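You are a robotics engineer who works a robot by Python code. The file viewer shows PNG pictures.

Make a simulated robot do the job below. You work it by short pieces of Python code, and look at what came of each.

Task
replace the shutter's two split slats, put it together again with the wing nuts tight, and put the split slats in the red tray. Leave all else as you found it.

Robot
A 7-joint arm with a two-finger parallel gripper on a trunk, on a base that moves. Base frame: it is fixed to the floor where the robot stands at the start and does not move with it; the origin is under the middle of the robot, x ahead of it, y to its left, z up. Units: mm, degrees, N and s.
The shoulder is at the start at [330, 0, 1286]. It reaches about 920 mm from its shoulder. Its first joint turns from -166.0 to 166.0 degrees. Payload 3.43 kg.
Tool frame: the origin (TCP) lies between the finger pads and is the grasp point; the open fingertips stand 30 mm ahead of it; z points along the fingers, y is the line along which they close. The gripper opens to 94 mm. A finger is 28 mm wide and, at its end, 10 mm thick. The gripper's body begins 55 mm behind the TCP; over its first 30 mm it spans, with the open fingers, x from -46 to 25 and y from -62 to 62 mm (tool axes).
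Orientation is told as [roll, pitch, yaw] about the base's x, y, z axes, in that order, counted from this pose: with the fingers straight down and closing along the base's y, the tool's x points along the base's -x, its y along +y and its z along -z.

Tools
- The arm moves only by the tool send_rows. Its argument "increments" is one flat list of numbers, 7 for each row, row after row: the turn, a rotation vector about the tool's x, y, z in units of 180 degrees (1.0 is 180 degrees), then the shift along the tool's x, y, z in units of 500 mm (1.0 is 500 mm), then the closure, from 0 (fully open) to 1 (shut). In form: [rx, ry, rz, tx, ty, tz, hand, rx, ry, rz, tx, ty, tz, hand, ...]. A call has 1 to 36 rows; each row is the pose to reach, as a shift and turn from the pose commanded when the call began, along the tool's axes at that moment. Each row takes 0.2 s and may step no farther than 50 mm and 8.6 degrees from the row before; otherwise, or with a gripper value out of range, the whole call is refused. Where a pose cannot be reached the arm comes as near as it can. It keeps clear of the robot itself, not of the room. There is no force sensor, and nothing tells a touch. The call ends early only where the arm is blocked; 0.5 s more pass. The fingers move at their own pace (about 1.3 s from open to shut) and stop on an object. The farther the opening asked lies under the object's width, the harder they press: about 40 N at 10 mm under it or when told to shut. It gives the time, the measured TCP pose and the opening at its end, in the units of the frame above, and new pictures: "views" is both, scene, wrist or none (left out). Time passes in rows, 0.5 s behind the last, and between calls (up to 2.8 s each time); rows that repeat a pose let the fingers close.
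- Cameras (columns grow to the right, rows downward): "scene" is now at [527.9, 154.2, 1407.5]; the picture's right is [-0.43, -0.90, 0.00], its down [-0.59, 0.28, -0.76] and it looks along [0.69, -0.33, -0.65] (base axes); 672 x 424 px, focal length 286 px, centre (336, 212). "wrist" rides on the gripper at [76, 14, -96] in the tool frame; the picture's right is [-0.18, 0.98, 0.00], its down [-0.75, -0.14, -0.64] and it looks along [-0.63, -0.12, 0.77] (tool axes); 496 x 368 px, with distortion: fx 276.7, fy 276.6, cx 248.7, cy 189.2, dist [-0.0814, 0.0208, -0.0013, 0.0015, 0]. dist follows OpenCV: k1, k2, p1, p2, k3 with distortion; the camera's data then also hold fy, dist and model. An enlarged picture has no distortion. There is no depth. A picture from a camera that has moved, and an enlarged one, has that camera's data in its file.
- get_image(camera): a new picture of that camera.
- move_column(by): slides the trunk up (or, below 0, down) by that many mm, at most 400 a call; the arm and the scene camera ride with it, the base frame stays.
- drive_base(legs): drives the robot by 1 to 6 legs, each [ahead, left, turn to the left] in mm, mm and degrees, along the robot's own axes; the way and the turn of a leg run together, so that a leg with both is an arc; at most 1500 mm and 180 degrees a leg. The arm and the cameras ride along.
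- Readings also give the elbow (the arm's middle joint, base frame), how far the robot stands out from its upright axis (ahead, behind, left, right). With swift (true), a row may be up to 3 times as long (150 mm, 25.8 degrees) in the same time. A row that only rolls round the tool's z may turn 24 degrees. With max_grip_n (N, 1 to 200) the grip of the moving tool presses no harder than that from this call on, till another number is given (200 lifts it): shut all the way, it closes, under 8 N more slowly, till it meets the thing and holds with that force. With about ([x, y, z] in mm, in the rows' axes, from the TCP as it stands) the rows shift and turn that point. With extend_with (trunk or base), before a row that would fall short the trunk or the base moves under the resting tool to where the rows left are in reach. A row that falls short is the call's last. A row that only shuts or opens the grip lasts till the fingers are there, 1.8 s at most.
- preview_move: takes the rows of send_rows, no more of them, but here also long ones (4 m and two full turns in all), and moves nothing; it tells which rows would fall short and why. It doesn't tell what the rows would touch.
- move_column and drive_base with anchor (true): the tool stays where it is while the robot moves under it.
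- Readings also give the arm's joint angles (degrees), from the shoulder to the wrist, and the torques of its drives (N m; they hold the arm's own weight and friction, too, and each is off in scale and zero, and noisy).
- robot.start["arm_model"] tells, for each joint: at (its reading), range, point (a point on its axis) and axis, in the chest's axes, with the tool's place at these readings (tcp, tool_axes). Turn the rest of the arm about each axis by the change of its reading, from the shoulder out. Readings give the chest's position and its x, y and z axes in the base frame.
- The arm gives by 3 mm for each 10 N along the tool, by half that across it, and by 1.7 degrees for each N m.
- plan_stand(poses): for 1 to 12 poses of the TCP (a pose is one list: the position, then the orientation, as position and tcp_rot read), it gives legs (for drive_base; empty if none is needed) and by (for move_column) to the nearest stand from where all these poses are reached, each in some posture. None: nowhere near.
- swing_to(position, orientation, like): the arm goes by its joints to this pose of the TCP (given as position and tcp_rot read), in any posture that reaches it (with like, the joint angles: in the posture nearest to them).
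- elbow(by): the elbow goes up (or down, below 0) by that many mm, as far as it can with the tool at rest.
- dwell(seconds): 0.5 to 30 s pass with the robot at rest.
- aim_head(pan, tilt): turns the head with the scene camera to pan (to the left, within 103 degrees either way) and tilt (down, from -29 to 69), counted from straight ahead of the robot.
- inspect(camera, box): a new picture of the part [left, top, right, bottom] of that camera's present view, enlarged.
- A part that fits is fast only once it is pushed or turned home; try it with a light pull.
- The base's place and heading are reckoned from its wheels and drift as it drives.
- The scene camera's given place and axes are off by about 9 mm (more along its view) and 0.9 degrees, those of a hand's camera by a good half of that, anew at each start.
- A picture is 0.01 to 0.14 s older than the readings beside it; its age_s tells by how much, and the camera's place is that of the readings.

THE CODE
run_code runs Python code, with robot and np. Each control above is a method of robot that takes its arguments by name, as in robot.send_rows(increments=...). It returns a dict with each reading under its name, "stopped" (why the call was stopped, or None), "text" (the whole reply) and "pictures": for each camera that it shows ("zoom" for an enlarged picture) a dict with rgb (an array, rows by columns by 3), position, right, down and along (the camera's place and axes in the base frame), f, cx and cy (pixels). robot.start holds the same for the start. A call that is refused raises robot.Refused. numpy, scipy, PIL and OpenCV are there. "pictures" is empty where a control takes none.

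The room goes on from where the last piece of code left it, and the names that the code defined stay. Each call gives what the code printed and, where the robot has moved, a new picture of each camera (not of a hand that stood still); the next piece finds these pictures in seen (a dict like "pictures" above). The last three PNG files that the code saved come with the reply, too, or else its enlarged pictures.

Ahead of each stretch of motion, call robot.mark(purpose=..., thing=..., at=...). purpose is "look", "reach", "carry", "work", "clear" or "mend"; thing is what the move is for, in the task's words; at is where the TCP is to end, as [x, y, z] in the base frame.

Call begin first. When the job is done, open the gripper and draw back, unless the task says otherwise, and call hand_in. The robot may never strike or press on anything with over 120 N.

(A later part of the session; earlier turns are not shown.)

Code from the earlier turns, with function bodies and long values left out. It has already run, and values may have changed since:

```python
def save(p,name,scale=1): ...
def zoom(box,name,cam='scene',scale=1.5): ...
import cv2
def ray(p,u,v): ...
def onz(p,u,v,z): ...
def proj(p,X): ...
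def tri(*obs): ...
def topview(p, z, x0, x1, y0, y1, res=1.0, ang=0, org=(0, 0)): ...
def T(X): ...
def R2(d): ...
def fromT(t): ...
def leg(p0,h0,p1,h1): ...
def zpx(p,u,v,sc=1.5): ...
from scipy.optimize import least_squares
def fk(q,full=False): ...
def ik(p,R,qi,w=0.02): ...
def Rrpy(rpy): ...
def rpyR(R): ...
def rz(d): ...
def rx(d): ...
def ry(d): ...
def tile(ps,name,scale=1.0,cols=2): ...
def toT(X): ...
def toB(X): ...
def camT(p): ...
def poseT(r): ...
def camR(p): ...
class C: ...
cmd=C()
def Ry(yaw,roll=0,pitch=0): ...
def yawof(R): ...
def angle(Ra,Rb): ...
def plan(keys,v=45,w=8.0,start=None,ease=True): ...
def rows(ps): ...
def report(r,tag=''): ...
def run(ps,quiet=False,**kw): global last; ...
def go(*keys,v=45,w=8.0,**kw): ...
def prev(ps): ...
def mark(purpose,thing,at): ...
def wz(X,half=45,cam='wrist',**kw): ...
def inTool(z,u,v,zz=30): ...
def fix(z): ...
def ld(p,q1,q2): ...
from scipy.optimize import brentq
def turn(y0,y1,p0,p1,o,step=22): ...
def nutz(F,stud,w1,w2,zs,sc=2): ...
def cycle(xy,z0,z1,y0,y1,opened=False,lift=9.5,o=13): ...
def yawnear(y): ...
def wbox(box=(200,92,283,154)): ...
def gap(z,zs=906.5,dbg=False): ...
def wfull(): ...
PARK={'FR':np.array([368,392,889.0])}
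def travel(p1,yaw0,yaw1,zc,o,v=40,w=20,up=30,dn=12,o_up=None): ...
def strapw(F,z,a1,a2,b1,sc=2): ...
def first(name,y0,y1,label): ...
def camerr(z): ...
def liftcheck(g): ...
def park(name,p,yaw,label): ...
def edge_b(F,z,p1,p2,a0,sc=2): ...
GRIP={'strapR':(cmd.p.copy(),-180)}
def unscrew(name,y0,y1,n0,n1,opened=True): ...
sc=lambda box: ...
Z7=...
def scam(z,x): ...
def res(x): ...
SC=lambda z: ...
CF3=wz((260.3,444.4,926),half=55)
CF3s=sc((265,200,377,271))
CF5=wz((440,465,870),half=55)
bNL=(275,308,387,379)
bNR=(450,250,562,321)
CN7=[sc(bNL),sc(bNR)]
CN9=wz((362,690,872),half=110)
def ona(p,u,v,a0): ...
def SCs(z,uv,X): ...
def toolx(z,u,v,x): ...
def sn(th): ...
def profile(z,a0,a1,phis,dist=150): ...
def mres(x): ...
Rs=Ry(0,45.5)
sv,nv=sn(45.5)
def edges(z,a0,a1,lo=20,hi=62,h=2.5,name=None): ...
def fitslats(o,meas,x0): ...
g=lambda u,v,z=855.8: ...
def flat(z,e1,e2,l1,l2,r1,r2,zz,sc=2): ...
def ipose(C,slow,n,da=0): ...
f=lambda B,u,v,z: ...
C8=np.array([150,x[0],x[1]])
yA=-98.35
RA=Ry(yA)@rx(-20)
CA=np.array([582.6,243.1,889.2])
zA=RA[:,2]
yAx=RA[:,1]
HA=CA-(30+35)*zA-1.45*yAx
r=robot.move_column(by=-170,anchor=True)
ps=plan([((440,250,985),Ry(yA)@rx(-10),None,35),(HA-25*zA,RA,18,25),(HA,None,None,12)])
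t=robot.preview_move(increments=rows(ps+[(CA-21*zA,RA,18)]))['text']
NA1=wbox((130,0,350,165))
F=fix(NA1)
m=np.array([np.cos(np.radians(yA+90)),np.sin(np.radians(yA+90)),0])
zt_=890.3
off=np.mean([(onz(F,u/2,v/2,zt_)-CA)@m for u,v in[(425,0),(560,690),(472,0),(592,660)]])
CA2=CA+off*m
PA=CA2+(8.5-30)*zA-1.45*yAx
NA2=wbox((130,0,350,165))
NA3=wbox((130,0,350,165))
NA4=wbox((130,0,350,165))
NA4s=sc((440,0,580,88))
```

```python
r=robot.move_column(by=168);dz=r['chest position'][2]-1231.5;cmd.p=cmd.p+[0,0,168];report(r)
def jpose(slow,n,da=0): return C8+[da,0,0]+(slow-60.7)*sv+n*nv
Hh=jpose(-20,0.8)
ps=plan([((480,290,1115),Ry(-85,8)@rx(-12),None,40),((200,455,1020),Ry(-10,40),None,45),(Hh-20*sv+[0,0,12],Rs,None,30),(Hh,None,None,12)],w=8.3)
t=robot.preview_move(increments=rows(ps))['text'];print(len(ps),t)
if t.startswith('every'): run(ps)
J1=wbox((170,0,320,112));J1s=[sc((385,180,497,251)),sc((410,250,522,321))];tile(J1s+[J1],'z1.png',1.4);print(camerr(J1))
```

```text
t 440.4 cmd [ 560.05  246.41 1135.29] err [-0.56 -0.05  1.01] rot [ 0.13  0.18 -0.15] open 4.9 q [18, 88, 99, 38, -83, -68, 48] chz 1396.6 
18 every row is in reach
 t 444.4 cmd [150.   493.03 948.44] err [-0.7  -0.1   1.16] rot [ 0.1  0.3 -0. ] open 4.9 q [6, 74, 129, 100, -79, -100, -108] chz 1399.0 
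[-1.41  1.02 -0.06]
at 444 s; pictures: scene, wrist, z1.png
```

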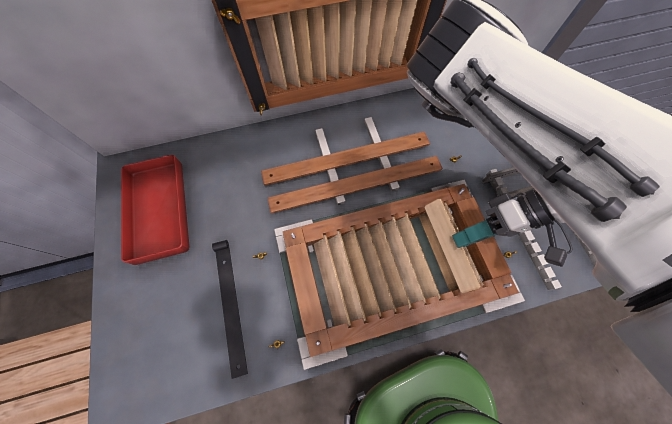

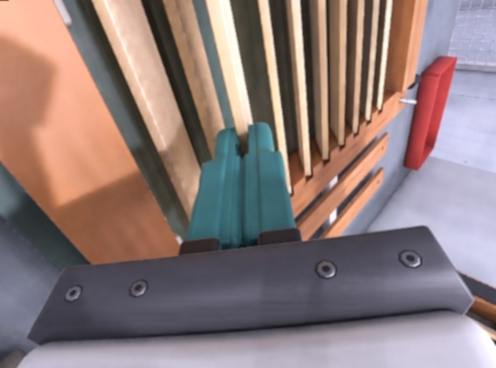

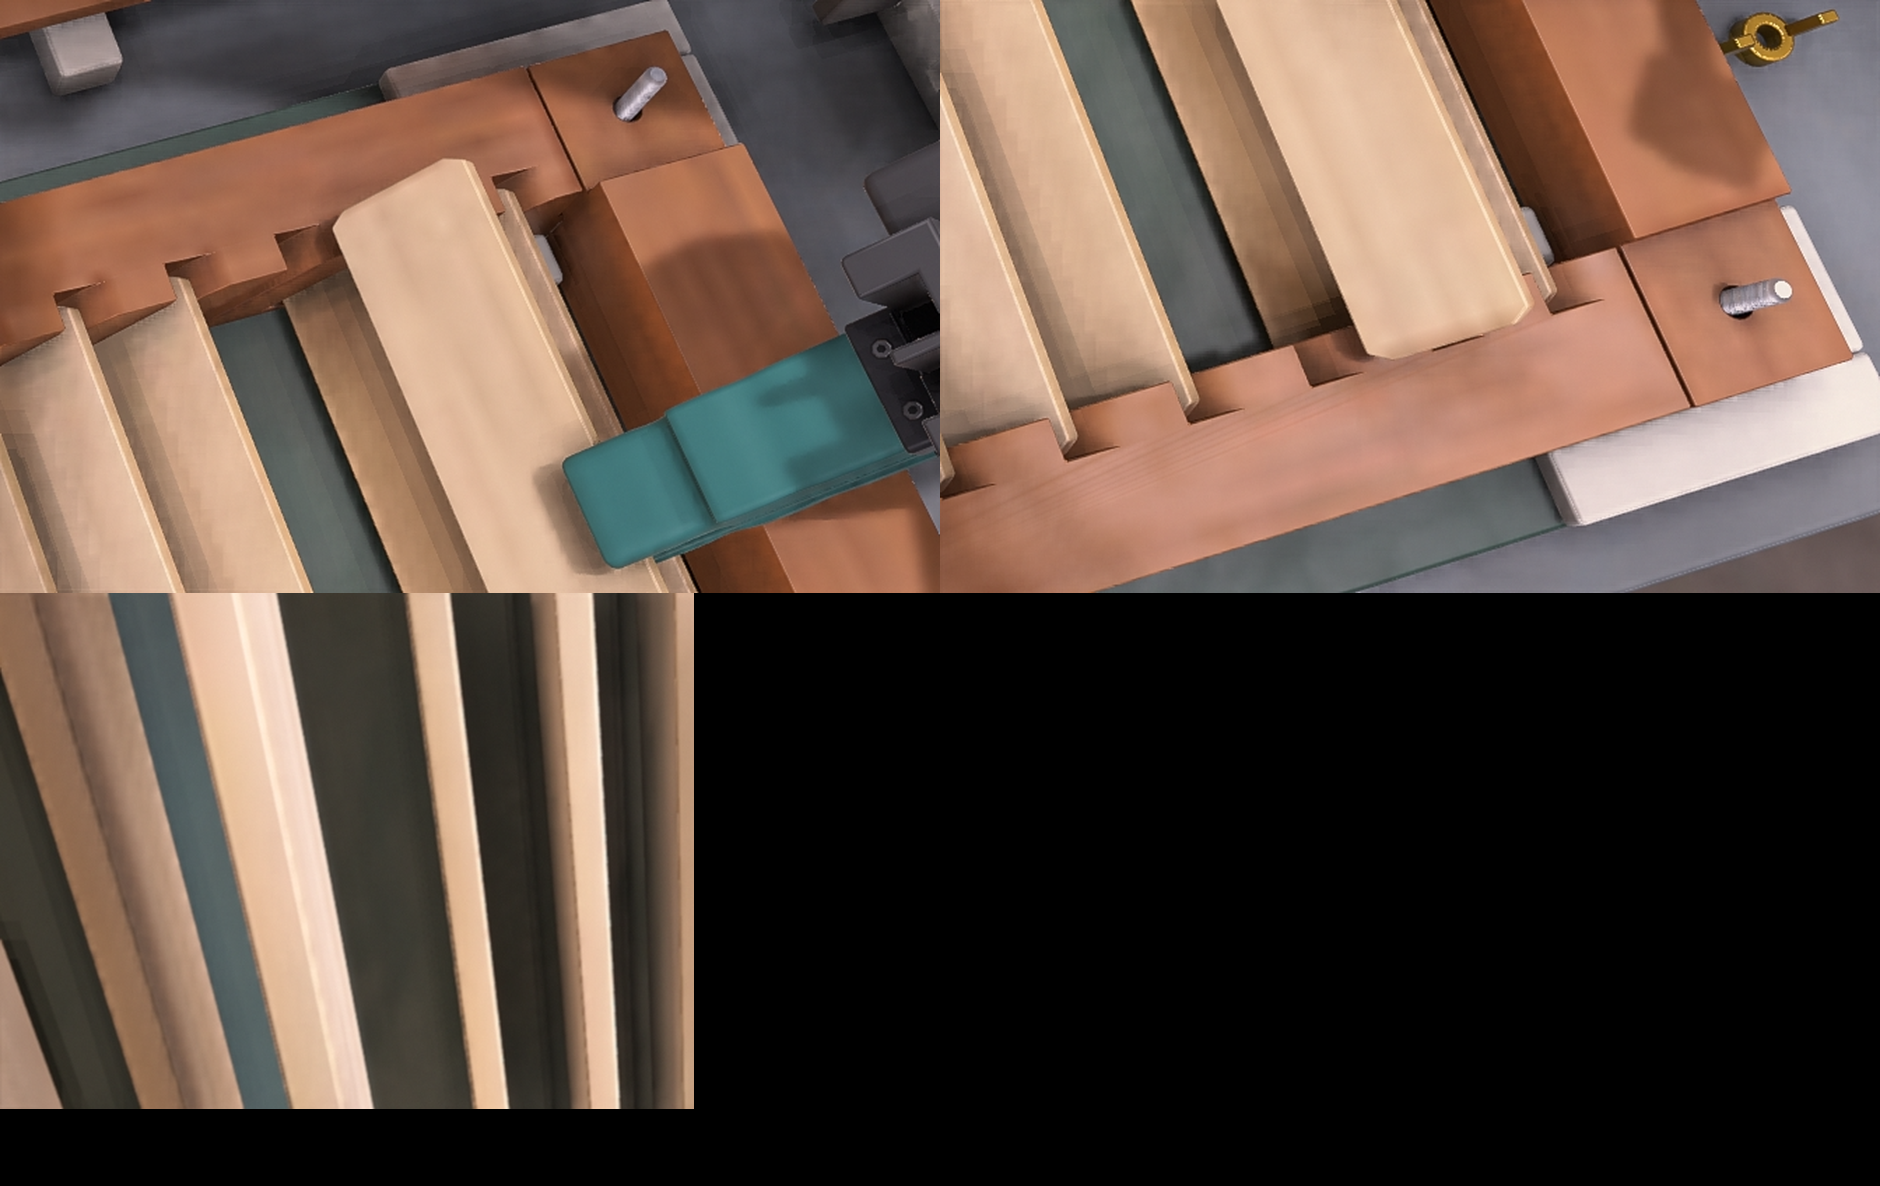

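```python
k=1.4
Bf,e1=SCs(J1s[0],(657/k,75/k),(260.3,444.4,918.1));Bn,e2=SCs(J1s[1],((1783-940)/k,289/k),(40,444.5,918));print(e1,e2)
f=lambda B,u,v,z:onz(B,u/k,v/k,z)
zl=(C8+(-20)*sv+(0.8+2.85)*nv)[2]+0.7;print('expected low edge',C8+(-20)*sv+3.65*nv)
print('lips',f(Bf,275,236,897.8),f(Bn,1311-940,386,897.8))
print('low edge',f(Bf,333,229,zl),f(Bn,1366-940,354,zl),'ends',f(Bf,340,212,zl+3.6),f(Bn,1393-940,359,zl+3.6))
print(edges(J1,92,125,24,58,name='z1.png'))
```

```text
[ 0.05 -0.08  0.  ] [-0.31  0.45  0.  ]
expected low edge [150.   538.32 907.93]
lips [250.43 553.3  897.8 ] [ 49.37 553.95 897.8 ]
low edge [244.75 541.97 908.63] [ 52.84 542.57 908.63] ends [247.72 539.86 912.23] [ 50.1  538.43 912.23]
(array([  73.8 ,  434.89, 1026.96]), [(26.44, 10.4), (30.0, 12.5), (31.96, 4.4), (32.92, 2.5), (34.84, 16.3), (37.24, 12.7), (39.48, 5.2), (41.2, 29.3), (46.28, 15.9), (47.64, 4.7), (47.88, 35.4), (51.0, 6.3), (51.48, 3.8), (51.92, 14.2), (53.12, 3.5), (53.36, 35.9), (55.16, 2.5), (55.48, 2.6), (56.04, 2.7), (56.44, 8.1), (57.04, 29.5)])
at 444 s; pictures: z1.png
```

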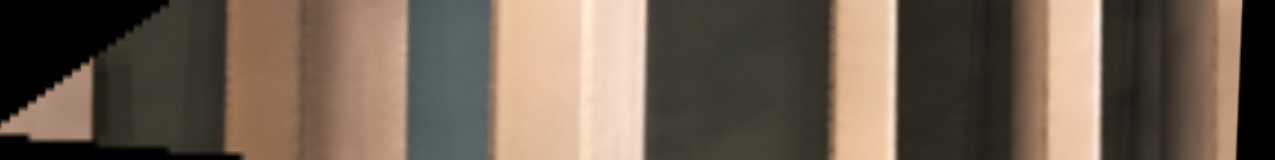

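```python
o=fix(J1)['position']
x,e=fitslats(o,[(-1,0,-1,30.0),(-1,0,1,32.0),(-1,1,1,34.84),(-2,1,1,26.44),(1,0,-1,46.28),(1,0,1,47.88),(2,0,-1,51.92),(2,0,1,53.36),(2,1,-1,51.0)],[550,892,46]);print(x,e)
Cx=np.array([150,x[0],x[1]]);print('groove shift s,n',(Cx-C8)@sv,(Cx-C8)@nv)
def rayn(ph,s_):
    d=np.array([0,np.sin(np.radians(ph)),-np.cos(np.radians(ph))]);t=(s_-(o-C8)@sv)/(d@sv);return (o+t*d-C8)@nv
for slow in(-20,-16): print(slow,'held slat n: top',rayn(37.24,slow-39.2),rayn(39.7,slow-39.2),'bottom upper face',rayn(41.2,slow))
```

```text
[548.23 891.67  46.02] [ 0.06  0.15 -0.03 -0.09 -0.25  0.   -0.05  0.1   0.12]
groove shift s,n -1.5337126790318656 -0.9956700900083698
-20 held slat n: top -1.0802141237941365 4.063997093555168 bottom upper face 4.230072625599489
-16 held slat n: top -1.6608993483295296 3.6576919102859553 bottom upper face 3.929311114800515
at 444 s; pictures: none, as the robot has not moved
```

```python
mark('work','second new slat',jpose(30,-0.8,1))
run(plan([(jpose(-16,-0.7,1),None,None,4),(jpose(2,-0.8,1),None,None,5)]))
J2=wbox((170,0,320,112));ce=camerr(J2);print(ce)
J2s=[sc((385,180,497,251)),sc((410,250,522,321))];tile(J2s,'z1.png',1.2)
```

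```text
t 446.0 cmd [151.   507.6  931.88] err [-0.59  0.19  0.82] rot [0.3 0.3 0.2] open 4.9 q [6, 73, 132, 99, -77, -98, -107] chz 1397.9 
[-1.02  1.58 -0.26]
at 446 s; pictures: scene, wrist, z1.png
```

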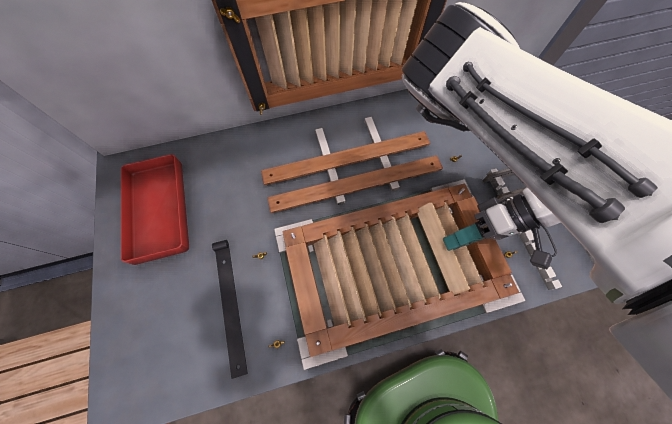

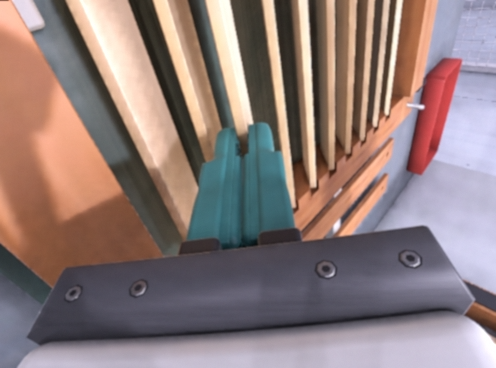

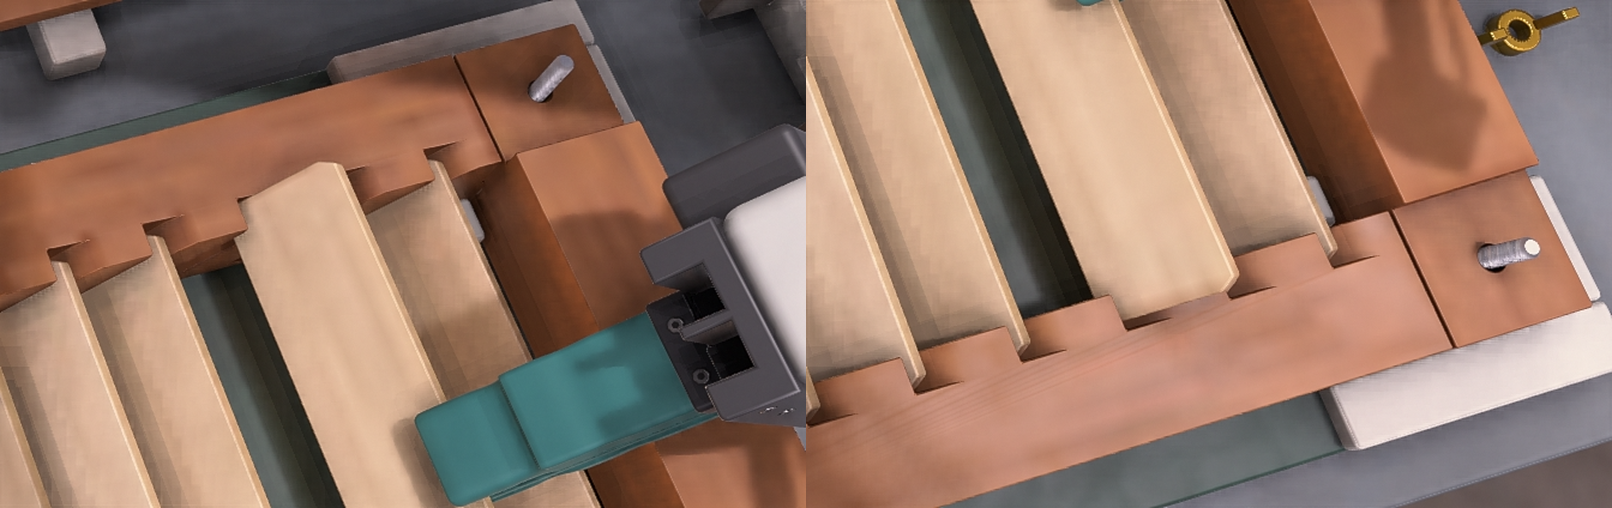

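```python
P=jpose(31,-0.6,1)
run(plan([(P,None,None)],v=7));print(camerr(wbox()))
mark('clear','second new slat',P-35*sv+[0,0,15])
P1=P+0.7*nv
run([(P1,cmd.R,9.5),(P1,cmd.R,9.5)]+plan([(P1-14*sv,None,9.5,7),(P1-35*sv+[0,0,18],None,14,18)],start=(P1,cmd.R,9.5),ease=False))
J3s=[sc((375,180,487,251)),sc((400,250,512,321))];tile(J3s,'z1.png',1.3)
```

```text
t 447.7 cmd [151.   528.42 911.7 ] err [ 0.12 -0.34  2.1 ] rot [0.2 0.3 0.1] open 4.9 q [4, 72, 134, 99, -75, -96, -107] chz 1397.9 
[-1.78  0.9   1.48]
 t 449.9 cmd [151.   503.95 954.73] err [-0.53  0.27  0.17] rot [ 0.1  0.3 -0. ] open 14.4 q [5, 75, 130, 102, -79, -100, -108] chz 1398.4
at 450 s; pictures: scene, wrist, z1.png
```

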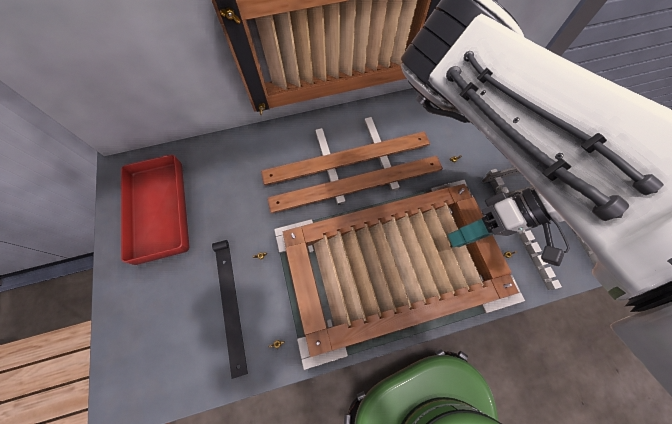

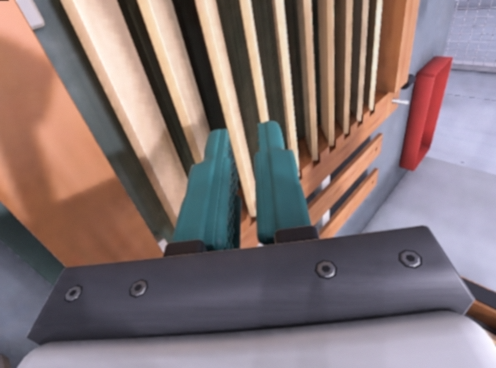

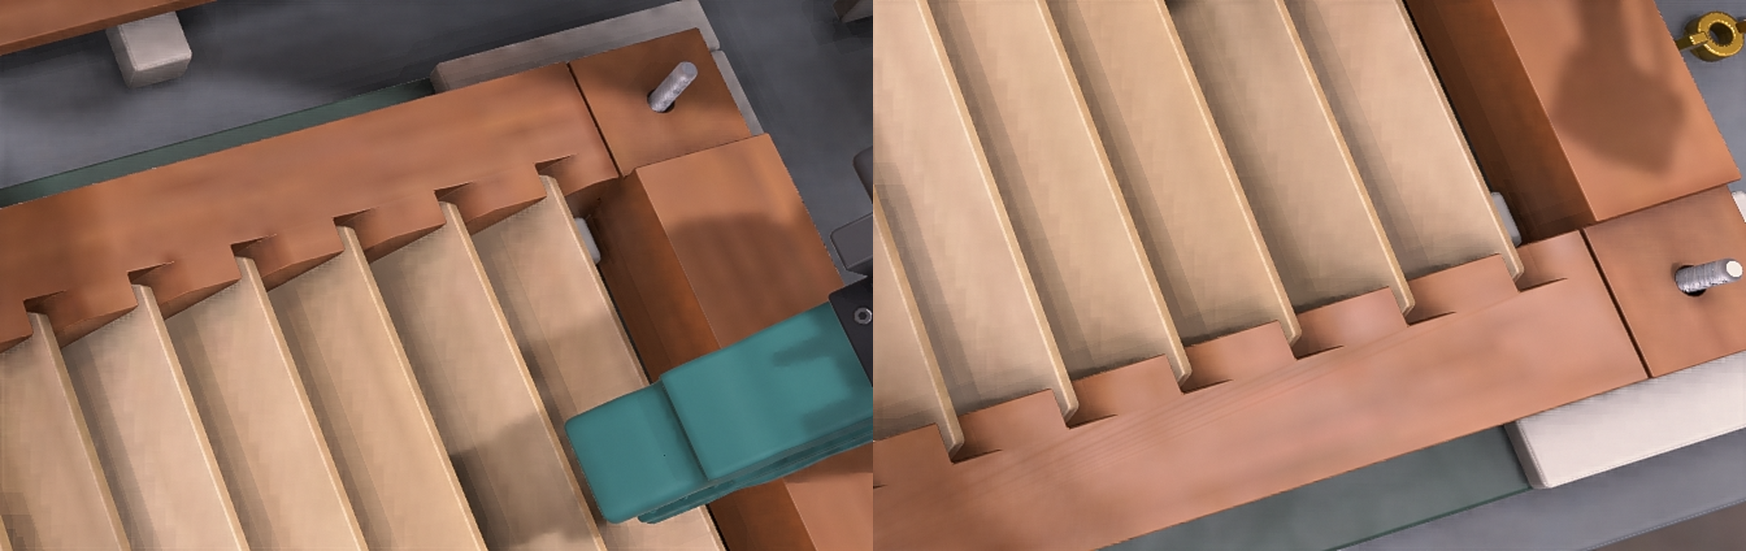

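```python
p=PARK['capN'].copy();mark('reach','near cover strip',p)
ps=plan([(cmd.p+[15,0,25],Ry(-8,40),20,25),((345,660,965),Ry(-86,2),46,35),(p+[0,0,30],Ry(-90),47,25),(p+[0,0,8],None,None,15),(p,None,None,6)],w=8.3)
t=robot.preview_move(increments=rows(ps))['text'];print(len(ps),t)
if t.startswith('every'): run(ps)
CN10=wz((362,690,872),half=110);tile([CN9,CN10],'z1.png',1.4);print(camerr(CN10))
```

```text
17 every row is in reach
 t 453.8 cmd [362.  670.  896.8] err [-0.19  0.35  0.6 ] rot [-0.   0.1  0.2] open 46.4 q [-40, 79, 127, 84, -81, -53, 49] chz 1399.7 
[-1.36  1.38  1.21]
at 454 s; pictures: scene, wrist, z1.png
```

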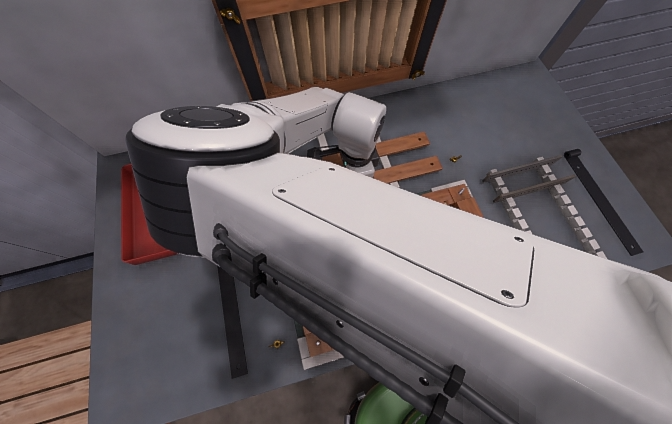

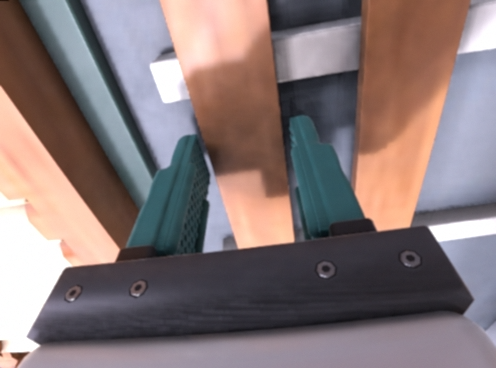

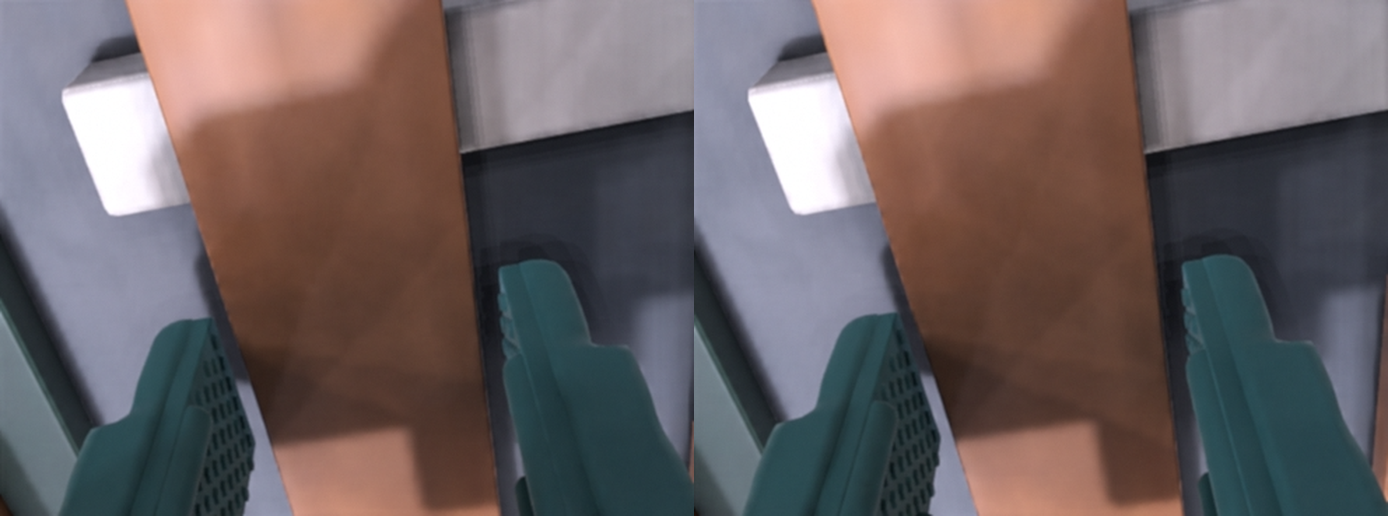

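```python
run([(p,cmd.R,26)]);assert 37<last['opening']<42
H=GRIP['capN'][0]+[0,0,25];mark('carry','near cover strip',GRIP['capN'][0])
ps=plan([(p+[0,0,12],None,None,8),((358,670,940),None,None,22),((325,668,966),None,None,25),((120,655,968),None,None,40),((46,650,963),None,None,25),(H,None,None,8)])
t=robot.preview_move(increments=rows(ps))['text'];print(len(ps),t)
if t.startswith('every'): run(ps)
CN11=[sc(bNL),sc(bNR)];tile(CN11+CN7,'z1.png',1.1)
```

```text
t 454.7 cmd [362.  670.  896.8] err [-0.89  0.25 -0.1 ] rot [-0.   0.1  0.3] open 39.0 q [-40, 79, 127, 84, -81, -53, 49] chz 1399.7 
15 every row is in reach
 t 458.0 cmd [ 40.2 650.  955.3] err [-0.13  0.04  1.5 ] rot [-0.   0.1  0.3] open 39.0 q [-68, 80, 144, 142, -38, -70, 10] chz 1397.4
at 458 s; pictures: scene, wrist, z1.png
```

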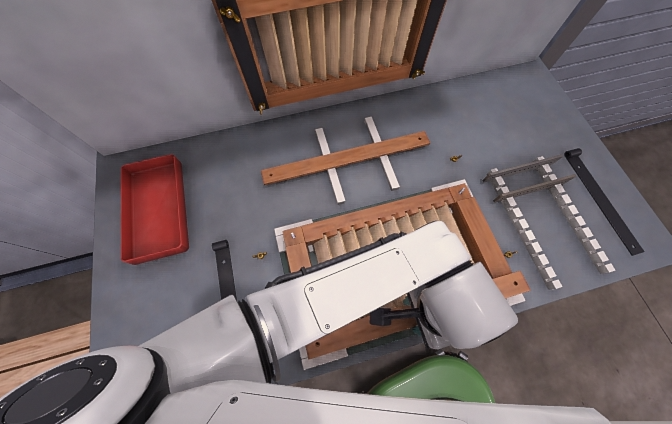

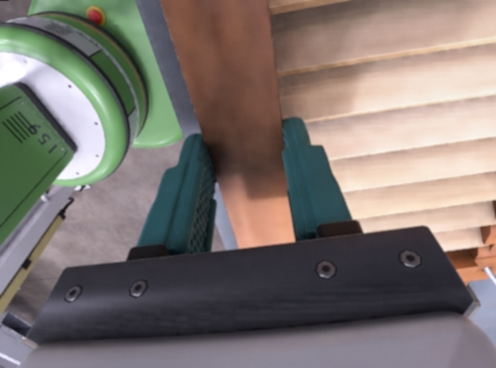

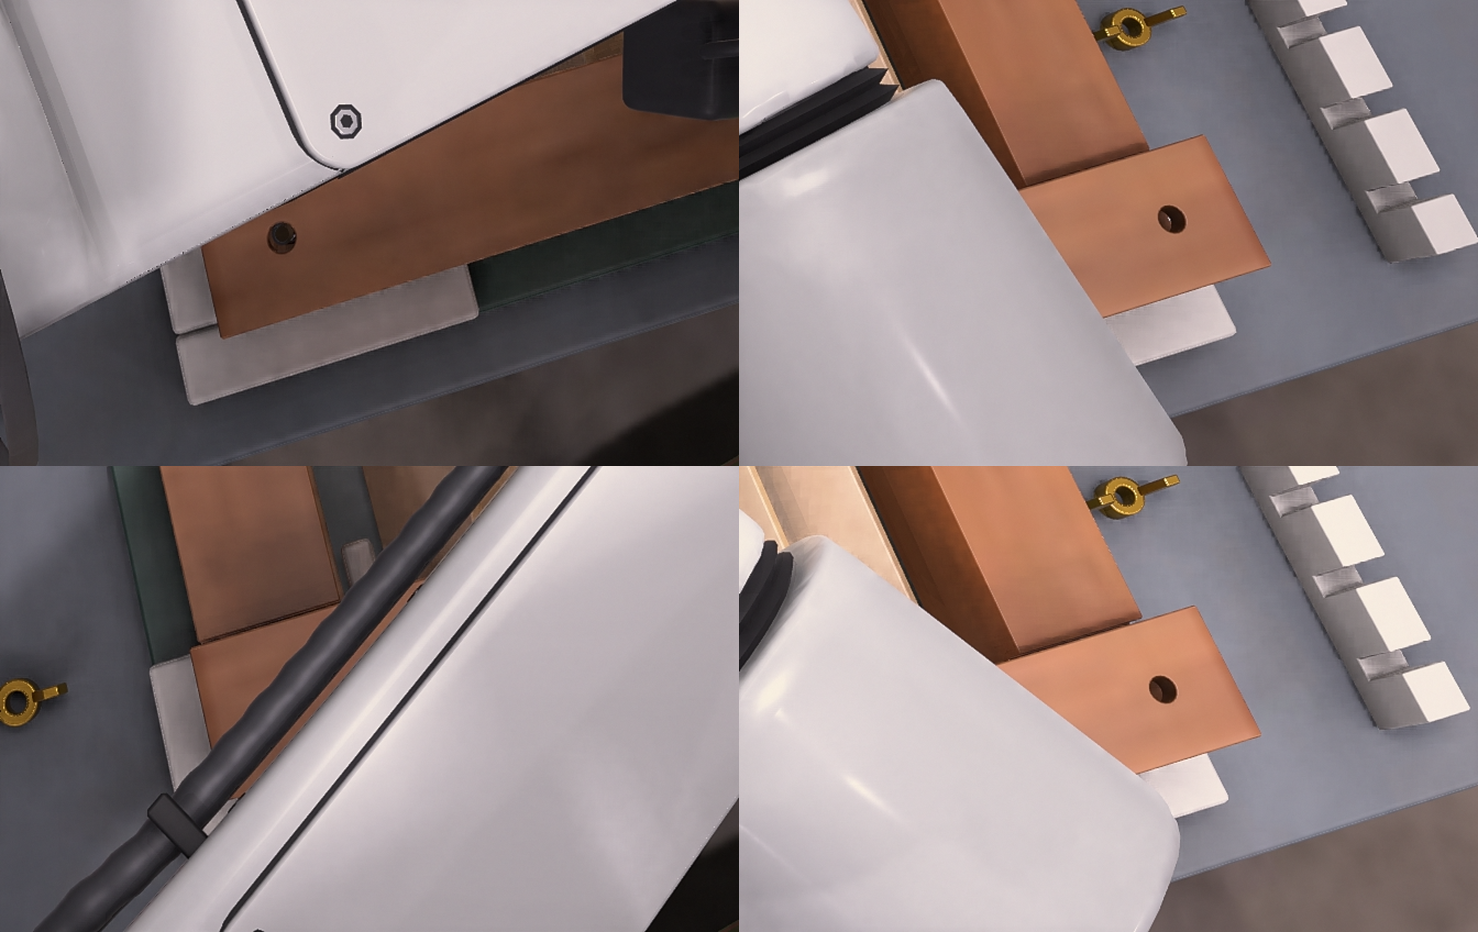

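```python
def refine(z,ref,X,half=22):
    """pixel in z of the patch round world point X in ref (same camera, nearly the same pose)"""
    u,v=proj(SC(ref),X)[0];u0,v0=proj(SC(z),X)[0]
    g=lambda im:cv2.GaussianBlur(cv2.cvtColor(im,cv2.COLOR_RGB2GRAY).astype(np.float32),(0,0),1)
    Tm=cv2.getRectSubPix(g(ref['rgb']),(2*half+1,2*half+1),(float(u),float(v)));S_=cv2.getRectSubPix(g(z['rgb']),(2*half+41,2*half+41),(float(u0),float(v0)))
    m=cv2.matchTemplate(S_,Tm,cv2.TM_CCOEFF_NORMED);_,sc_,_,(i,j)=cv2.minMaxLoc(m)
    sub=lambda a_,b_,c_:0.5*(a_-c_)/(a_-2*b_+c_)
    di=sub(*m[j,i-1:i+2]) if 0<i<40 else 0;dj=sub(*m[j-1:j+2,i]) if 0<j<40 else 0
    return np.array([u0+i+di-20,v0+j+dj-20]),sc_
LM={'NLblk':('NL',onz(SC(Z7['NL']),148,384,868)),'NLblk2':('NL',onz(SC(Z7['NL']),404,305,868)),'NRblk':('NR',onz(SC(Z7['NR']),1178-672,727-424,868)),
    'FLblk':('FL',onz(SC(Z7['FL']),60,175,868)),'FLblk2':('FL',onz(SC(Z7['FL']),283,118,868)),'comb':('NR',onz(SC(Z7['NR']),1287-672,450-424,872.6)),'combF':('FR',onz(SC(Z7['FR']),544,53,872.6))}
def register(items):
    ob=[]
    for z,names in items:
        for n in names:
            ref,X=LM[n];uv,q=refine(z,Z7[ref],X);ob.append((z,X,uv));print('  ',n,round(q,2),uv-proj(SC(z),X)[0])
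    def cam(z,d): q=dict(SC(z));q['position']=q['position']+d;return q
    so=least_squares(lambda d:np.r_[np.concatenate([proj(cam(z,d),X)[0]-uv for z,X,uv in ob]),0.05*d],np.zeros(3));print('cam shift',so.x,'res',so.fun[:-3])
    return lambda z:cam(z,so.x)
cm=register([(CN11[0],['NLblk','NLblk2']),(CN11[1],['NRblk','comb'])])
k=1.1
hl,hr=onz(cm(CN11[0]),282/k,238/k,930.7),onz(cm(CN11[1]),(1171.5-739)/k,219/k,930.7)
sl,sr=onz(SC(Z7['NL']),228,229,917.5),onz(SC(Z7['NR']),1095-672,631-424,918)
print(hl,hr,sl,sr,hl-sl,hr-sr)
```

```text
NLblk 0.98 [-1.37  1.95]
   NLblk2 0.98 [0.22 1.62]
   NRblk 1.0 [ 5.27 -0.72]
   comb 1.0 [ 5.71 -1.97]
cam shift [ 0.07 -0.13 -3.29] res [-0.01 -0.15 -0.18 -0.28  0.19  0.28  0.01  0.2 ]
[ 39.64 839.91 930.7 ] [ 40.43 443.13 930.7 ] [ 40.26 840.39 917.5 ] [ 40.13 444.12 918.  ] [-0.62 -0.48 13.2 ] [ 0.3  -0.99 12.7 ]
at 458 s; pictures: none, as the robot has not moved
```

```python
Rn=Ry(-90.13);p=np.array([40.2,650.6,930.0])
run(plan([(p+[0,0,23],Rn,None,3),(p+[0,0,12],Rn,None,3)]))
CN12=[sc(bNL),sc(bNR)];w=wbox();print(camerr(w));tile(CN12,'z1.png',1.1)
```

```text
t 459.4 cmd [ 40.2 650.6 942. ] err [ 0.44 -1.12  1.6 ] rot [0.   0.   0.03] open 39.0 q [-68, 78, 145, 140, -37, -69, 10] chz 1397.4 
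[-0.29 -0.68  0.86]
at 459 s; pictures: scene, wrist, z1.png
```

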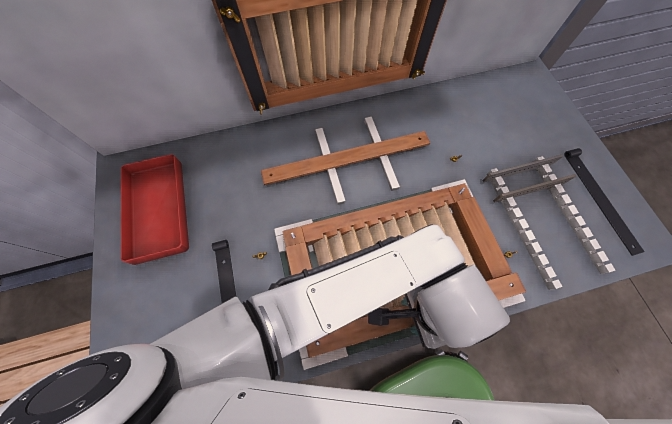

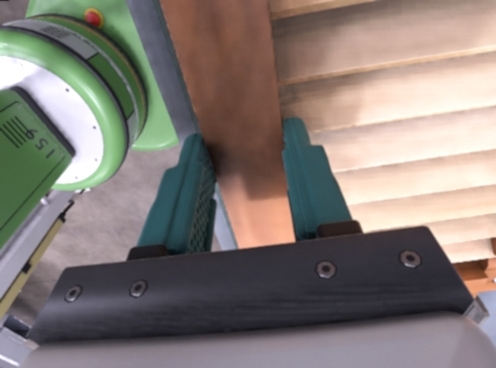

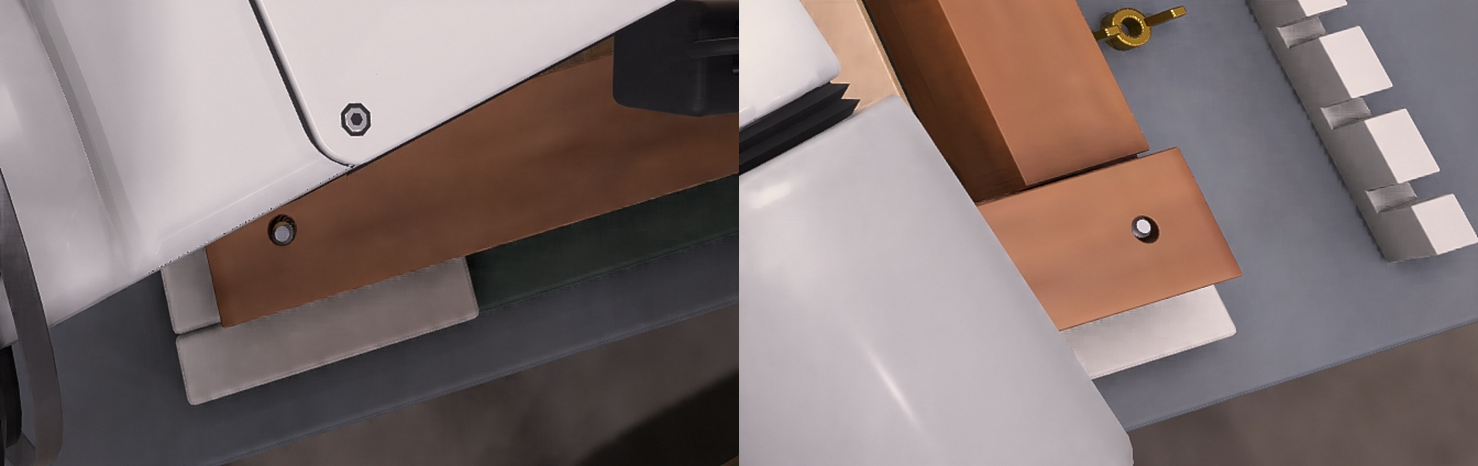

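```python
Rn=Ry(-89.98);p=np.array([40.0,650.8,929.6])
run(plan([(p,Rn,None,4)]));w=wbox();print(camerr(w))
CN13=[sc(bNL),sc(bNR)]
assert camerr(w)[2]<3.5
mark('clear','near cover strip',p+[0,0,35])
run([(p,Rn,47)])
p2=PARK['capF']-[0,0,1.6];mark('reach','far cover strip',p2)
ps=travel(p2+[0,0,10],-90,90,965,47,v=35,w=14)
t=robot.preview_move(increments=rows(ps))['text'];print(len(ps),t)
if t.startswith('every'): run(ps,swift=True)
CF6=wz((440,465,870),half=55);CN14=[sc(bNL),sc(bNR)]
tile(CN13+CN14+[CF5,CF6],'z1.png',1.0)
```

```text
t 460.7 cmd [ 40.  650.8 929.6] err [-0.35 -0.32 -0.6 ] rot [-0.1   0.   -0.12] open 39.0 q [-68, 77, 146, 139, -36, -68, 11] chz 1397.4 
[-1.05  1.43  0.43]
 t 461.5 cmd [ 40.  650.8 929.6] err [-0.29 -0.24 -0.2 ] rot [-0.1  -0.   -0.02] open 47.0 q [-68, 77, 146, 139, -36, -68, 11] chz 1397.5 
20 every row is in reach
 t 466.1 cmd [440.  519.  906.7] err [ 0.75 -0.85 -0.7 ] rot [0.2 0.1 0. ] open 47.0 q [-21, 42, 64, 71, -37, -92, -118] chz 1397.9
at 466 s; pictures: scene, wrist, z1.png
```

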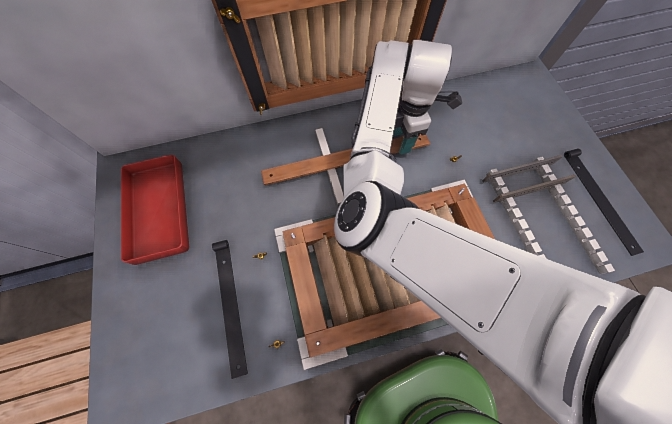

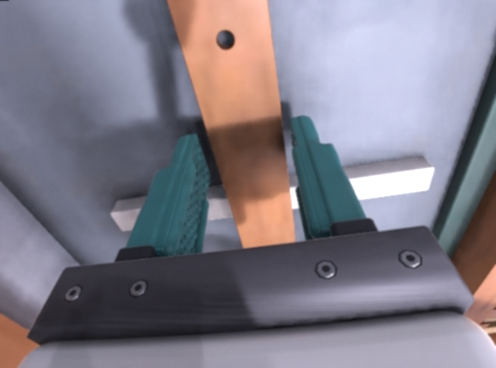

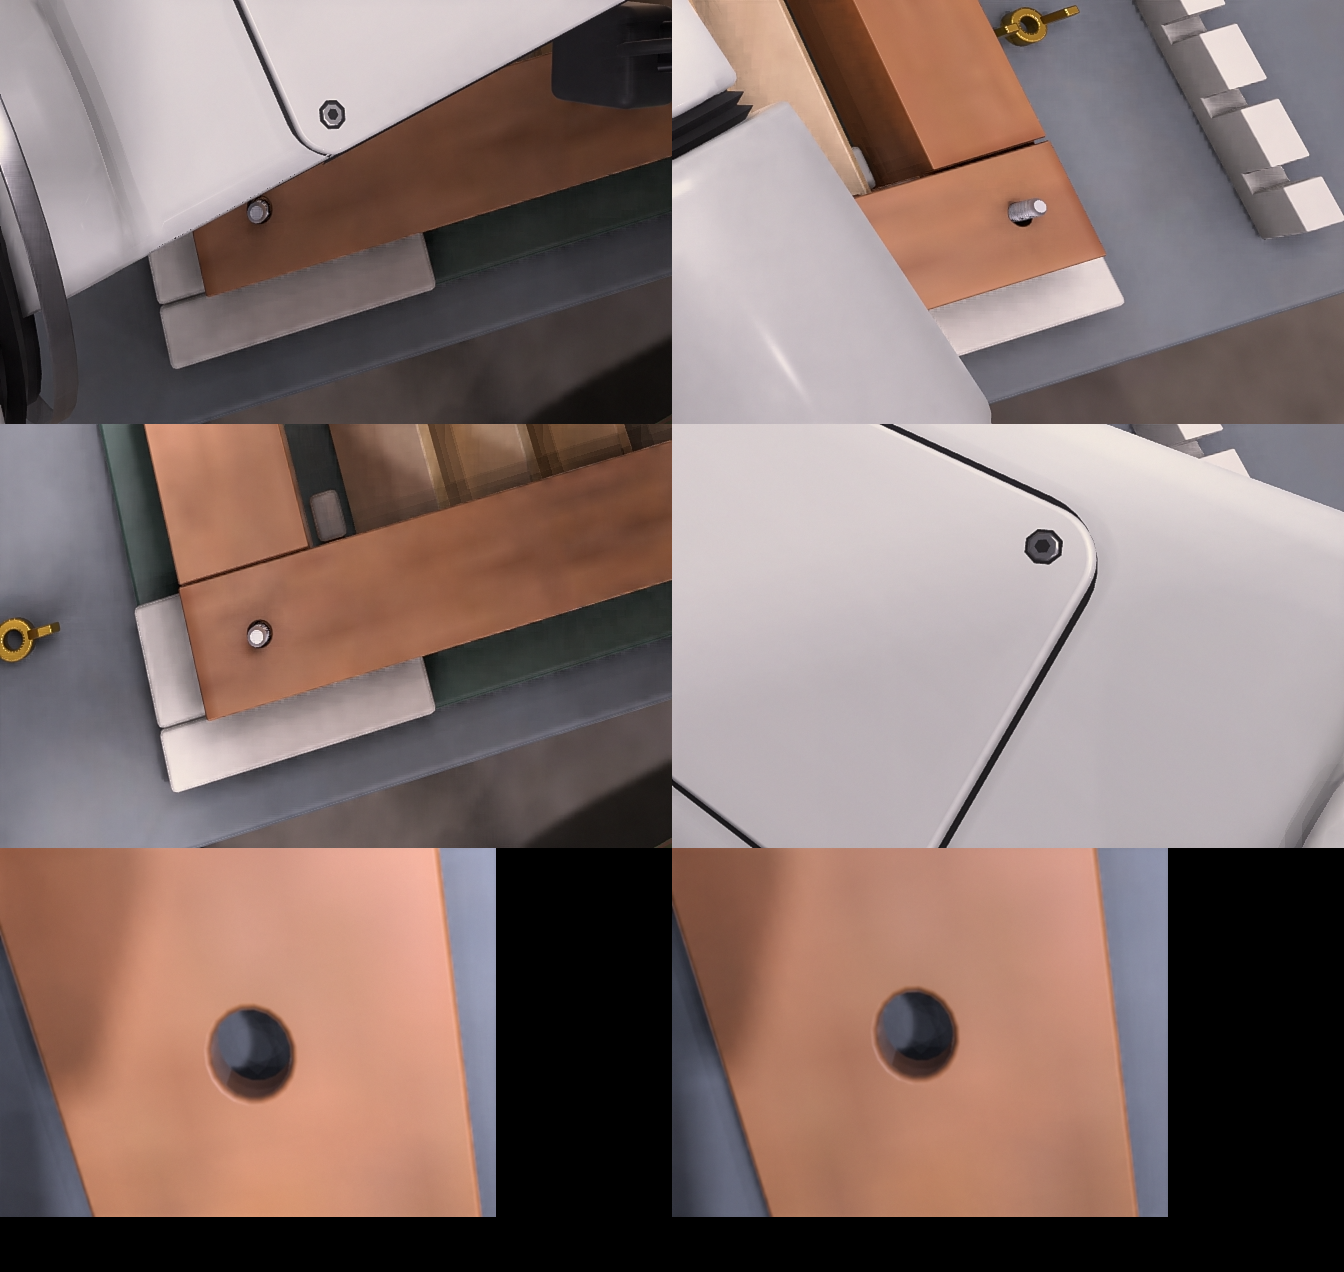

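```python
p=p2.copy();Rf=Ry(90)
run([(p+[0,0,4],Rf,47),(p,Rf,47),(p,Rf,26)]);assert 37<last['opening']<42
CF7=wz((440,465,870),half=55);CF7s=sc((240,140,352,211))
mark('carry','far cover strip',(260,499,930))
run(plan([(p+[0,0,20],None,None,6)]))
CF8=wz((440,465,890),half=55);CF8s=sc((240,140,352,211))
tile([CF7,CF8,CF7s,CF8s],'z1.png',1.1)
```

```text
t 467.4 cmd [440.  519.  896.7] err [-0.36  0.5   0.3 ] rot [0.2 0.1 0. ] open 39.2 q [-21, 41, 64, 69, -36, -91, -117] chz 1397.9 
 t 468.9 cmd [440.  519.  916.7] err [-1.43 -0.58 -0.7 ] rot [-0.1  0.3  0.1] open 39.0 q [-22, 42, 64, 73, -37, -94, -118] chz 1397.9
at 469 s; pictures: scene, wrist, z1.png
```

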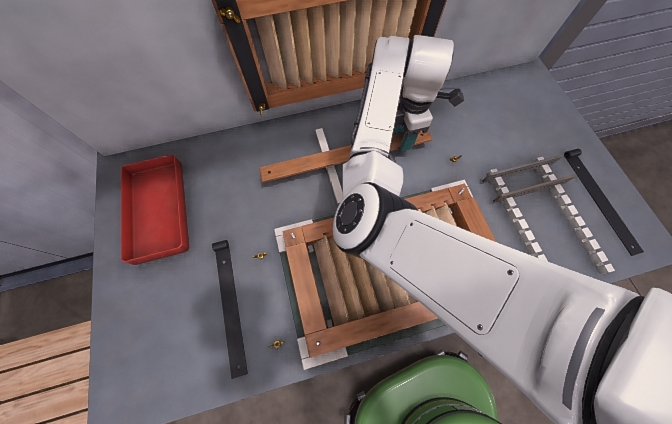

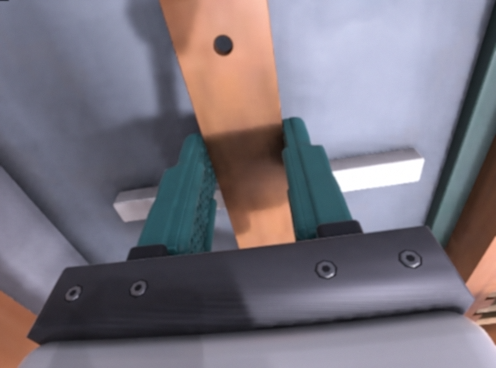

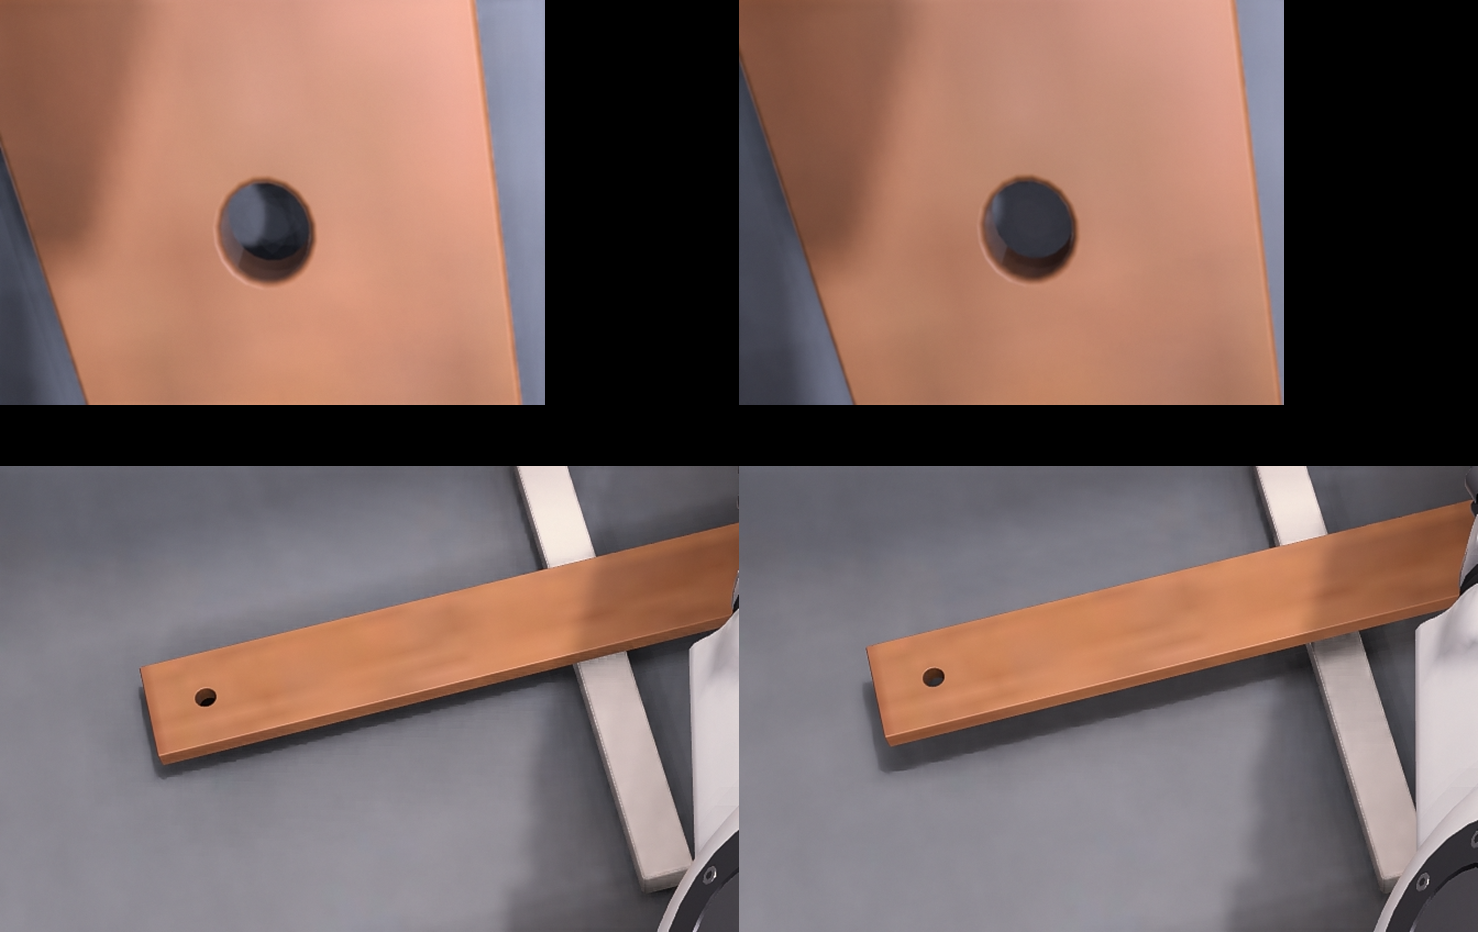

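```python
k=1.1
X0=onz(SC(CF7s),205/k,(697-466)/k,872);B=SC(CF8s);u,v=(933-739)/k,(677-466)/k
z=brentq(lambda z:onz(B,u,v,z)[0]-X0[0],860,920);print(X0,z-872,onz(B,u,v,z))
print(inTool(CF7,266/k,231/k,24),inTool(CF8,(1029-739)/k,229/k,24))
if z-872>14:
    H=np.array([260.3,499,955.0])
    ps=plan([((430,518,945),None,None,20),((370,511,966),None,None,30),((275,501,966),None,None,30),((260.3,499,961),None,None,12),(H,None,None,6)])
    t=robot.preview_move(increments=rows(ps))['text'];print(len(ps),t)
    if t.startswith('every'): run(ps)
    CF9=wz((260.3,444.4,926),half=55);CF9s=sc((265,200,377,271))
    tile([CF9,CF9s,CF3,CF3s],'z1.png',1.3)
```

```text
[440.31 862.18 872.  ] 15.641158488229621 [440.31 862.97 887.64]
[53.07  0.32 24.  ] [53.05  0.3  24.  ]
11 every row is in reach
 t 471.6 cmd [260.3 499.  955. ] err [-0.59 -0.87  0.2 ] rot [-0.1  0.3  0.1] open 39.0 q [-47, 38, 94, 112, -40, -105, -140] chz 1397.8
at 472 s; pictures: scene, wrist, z1.png
```

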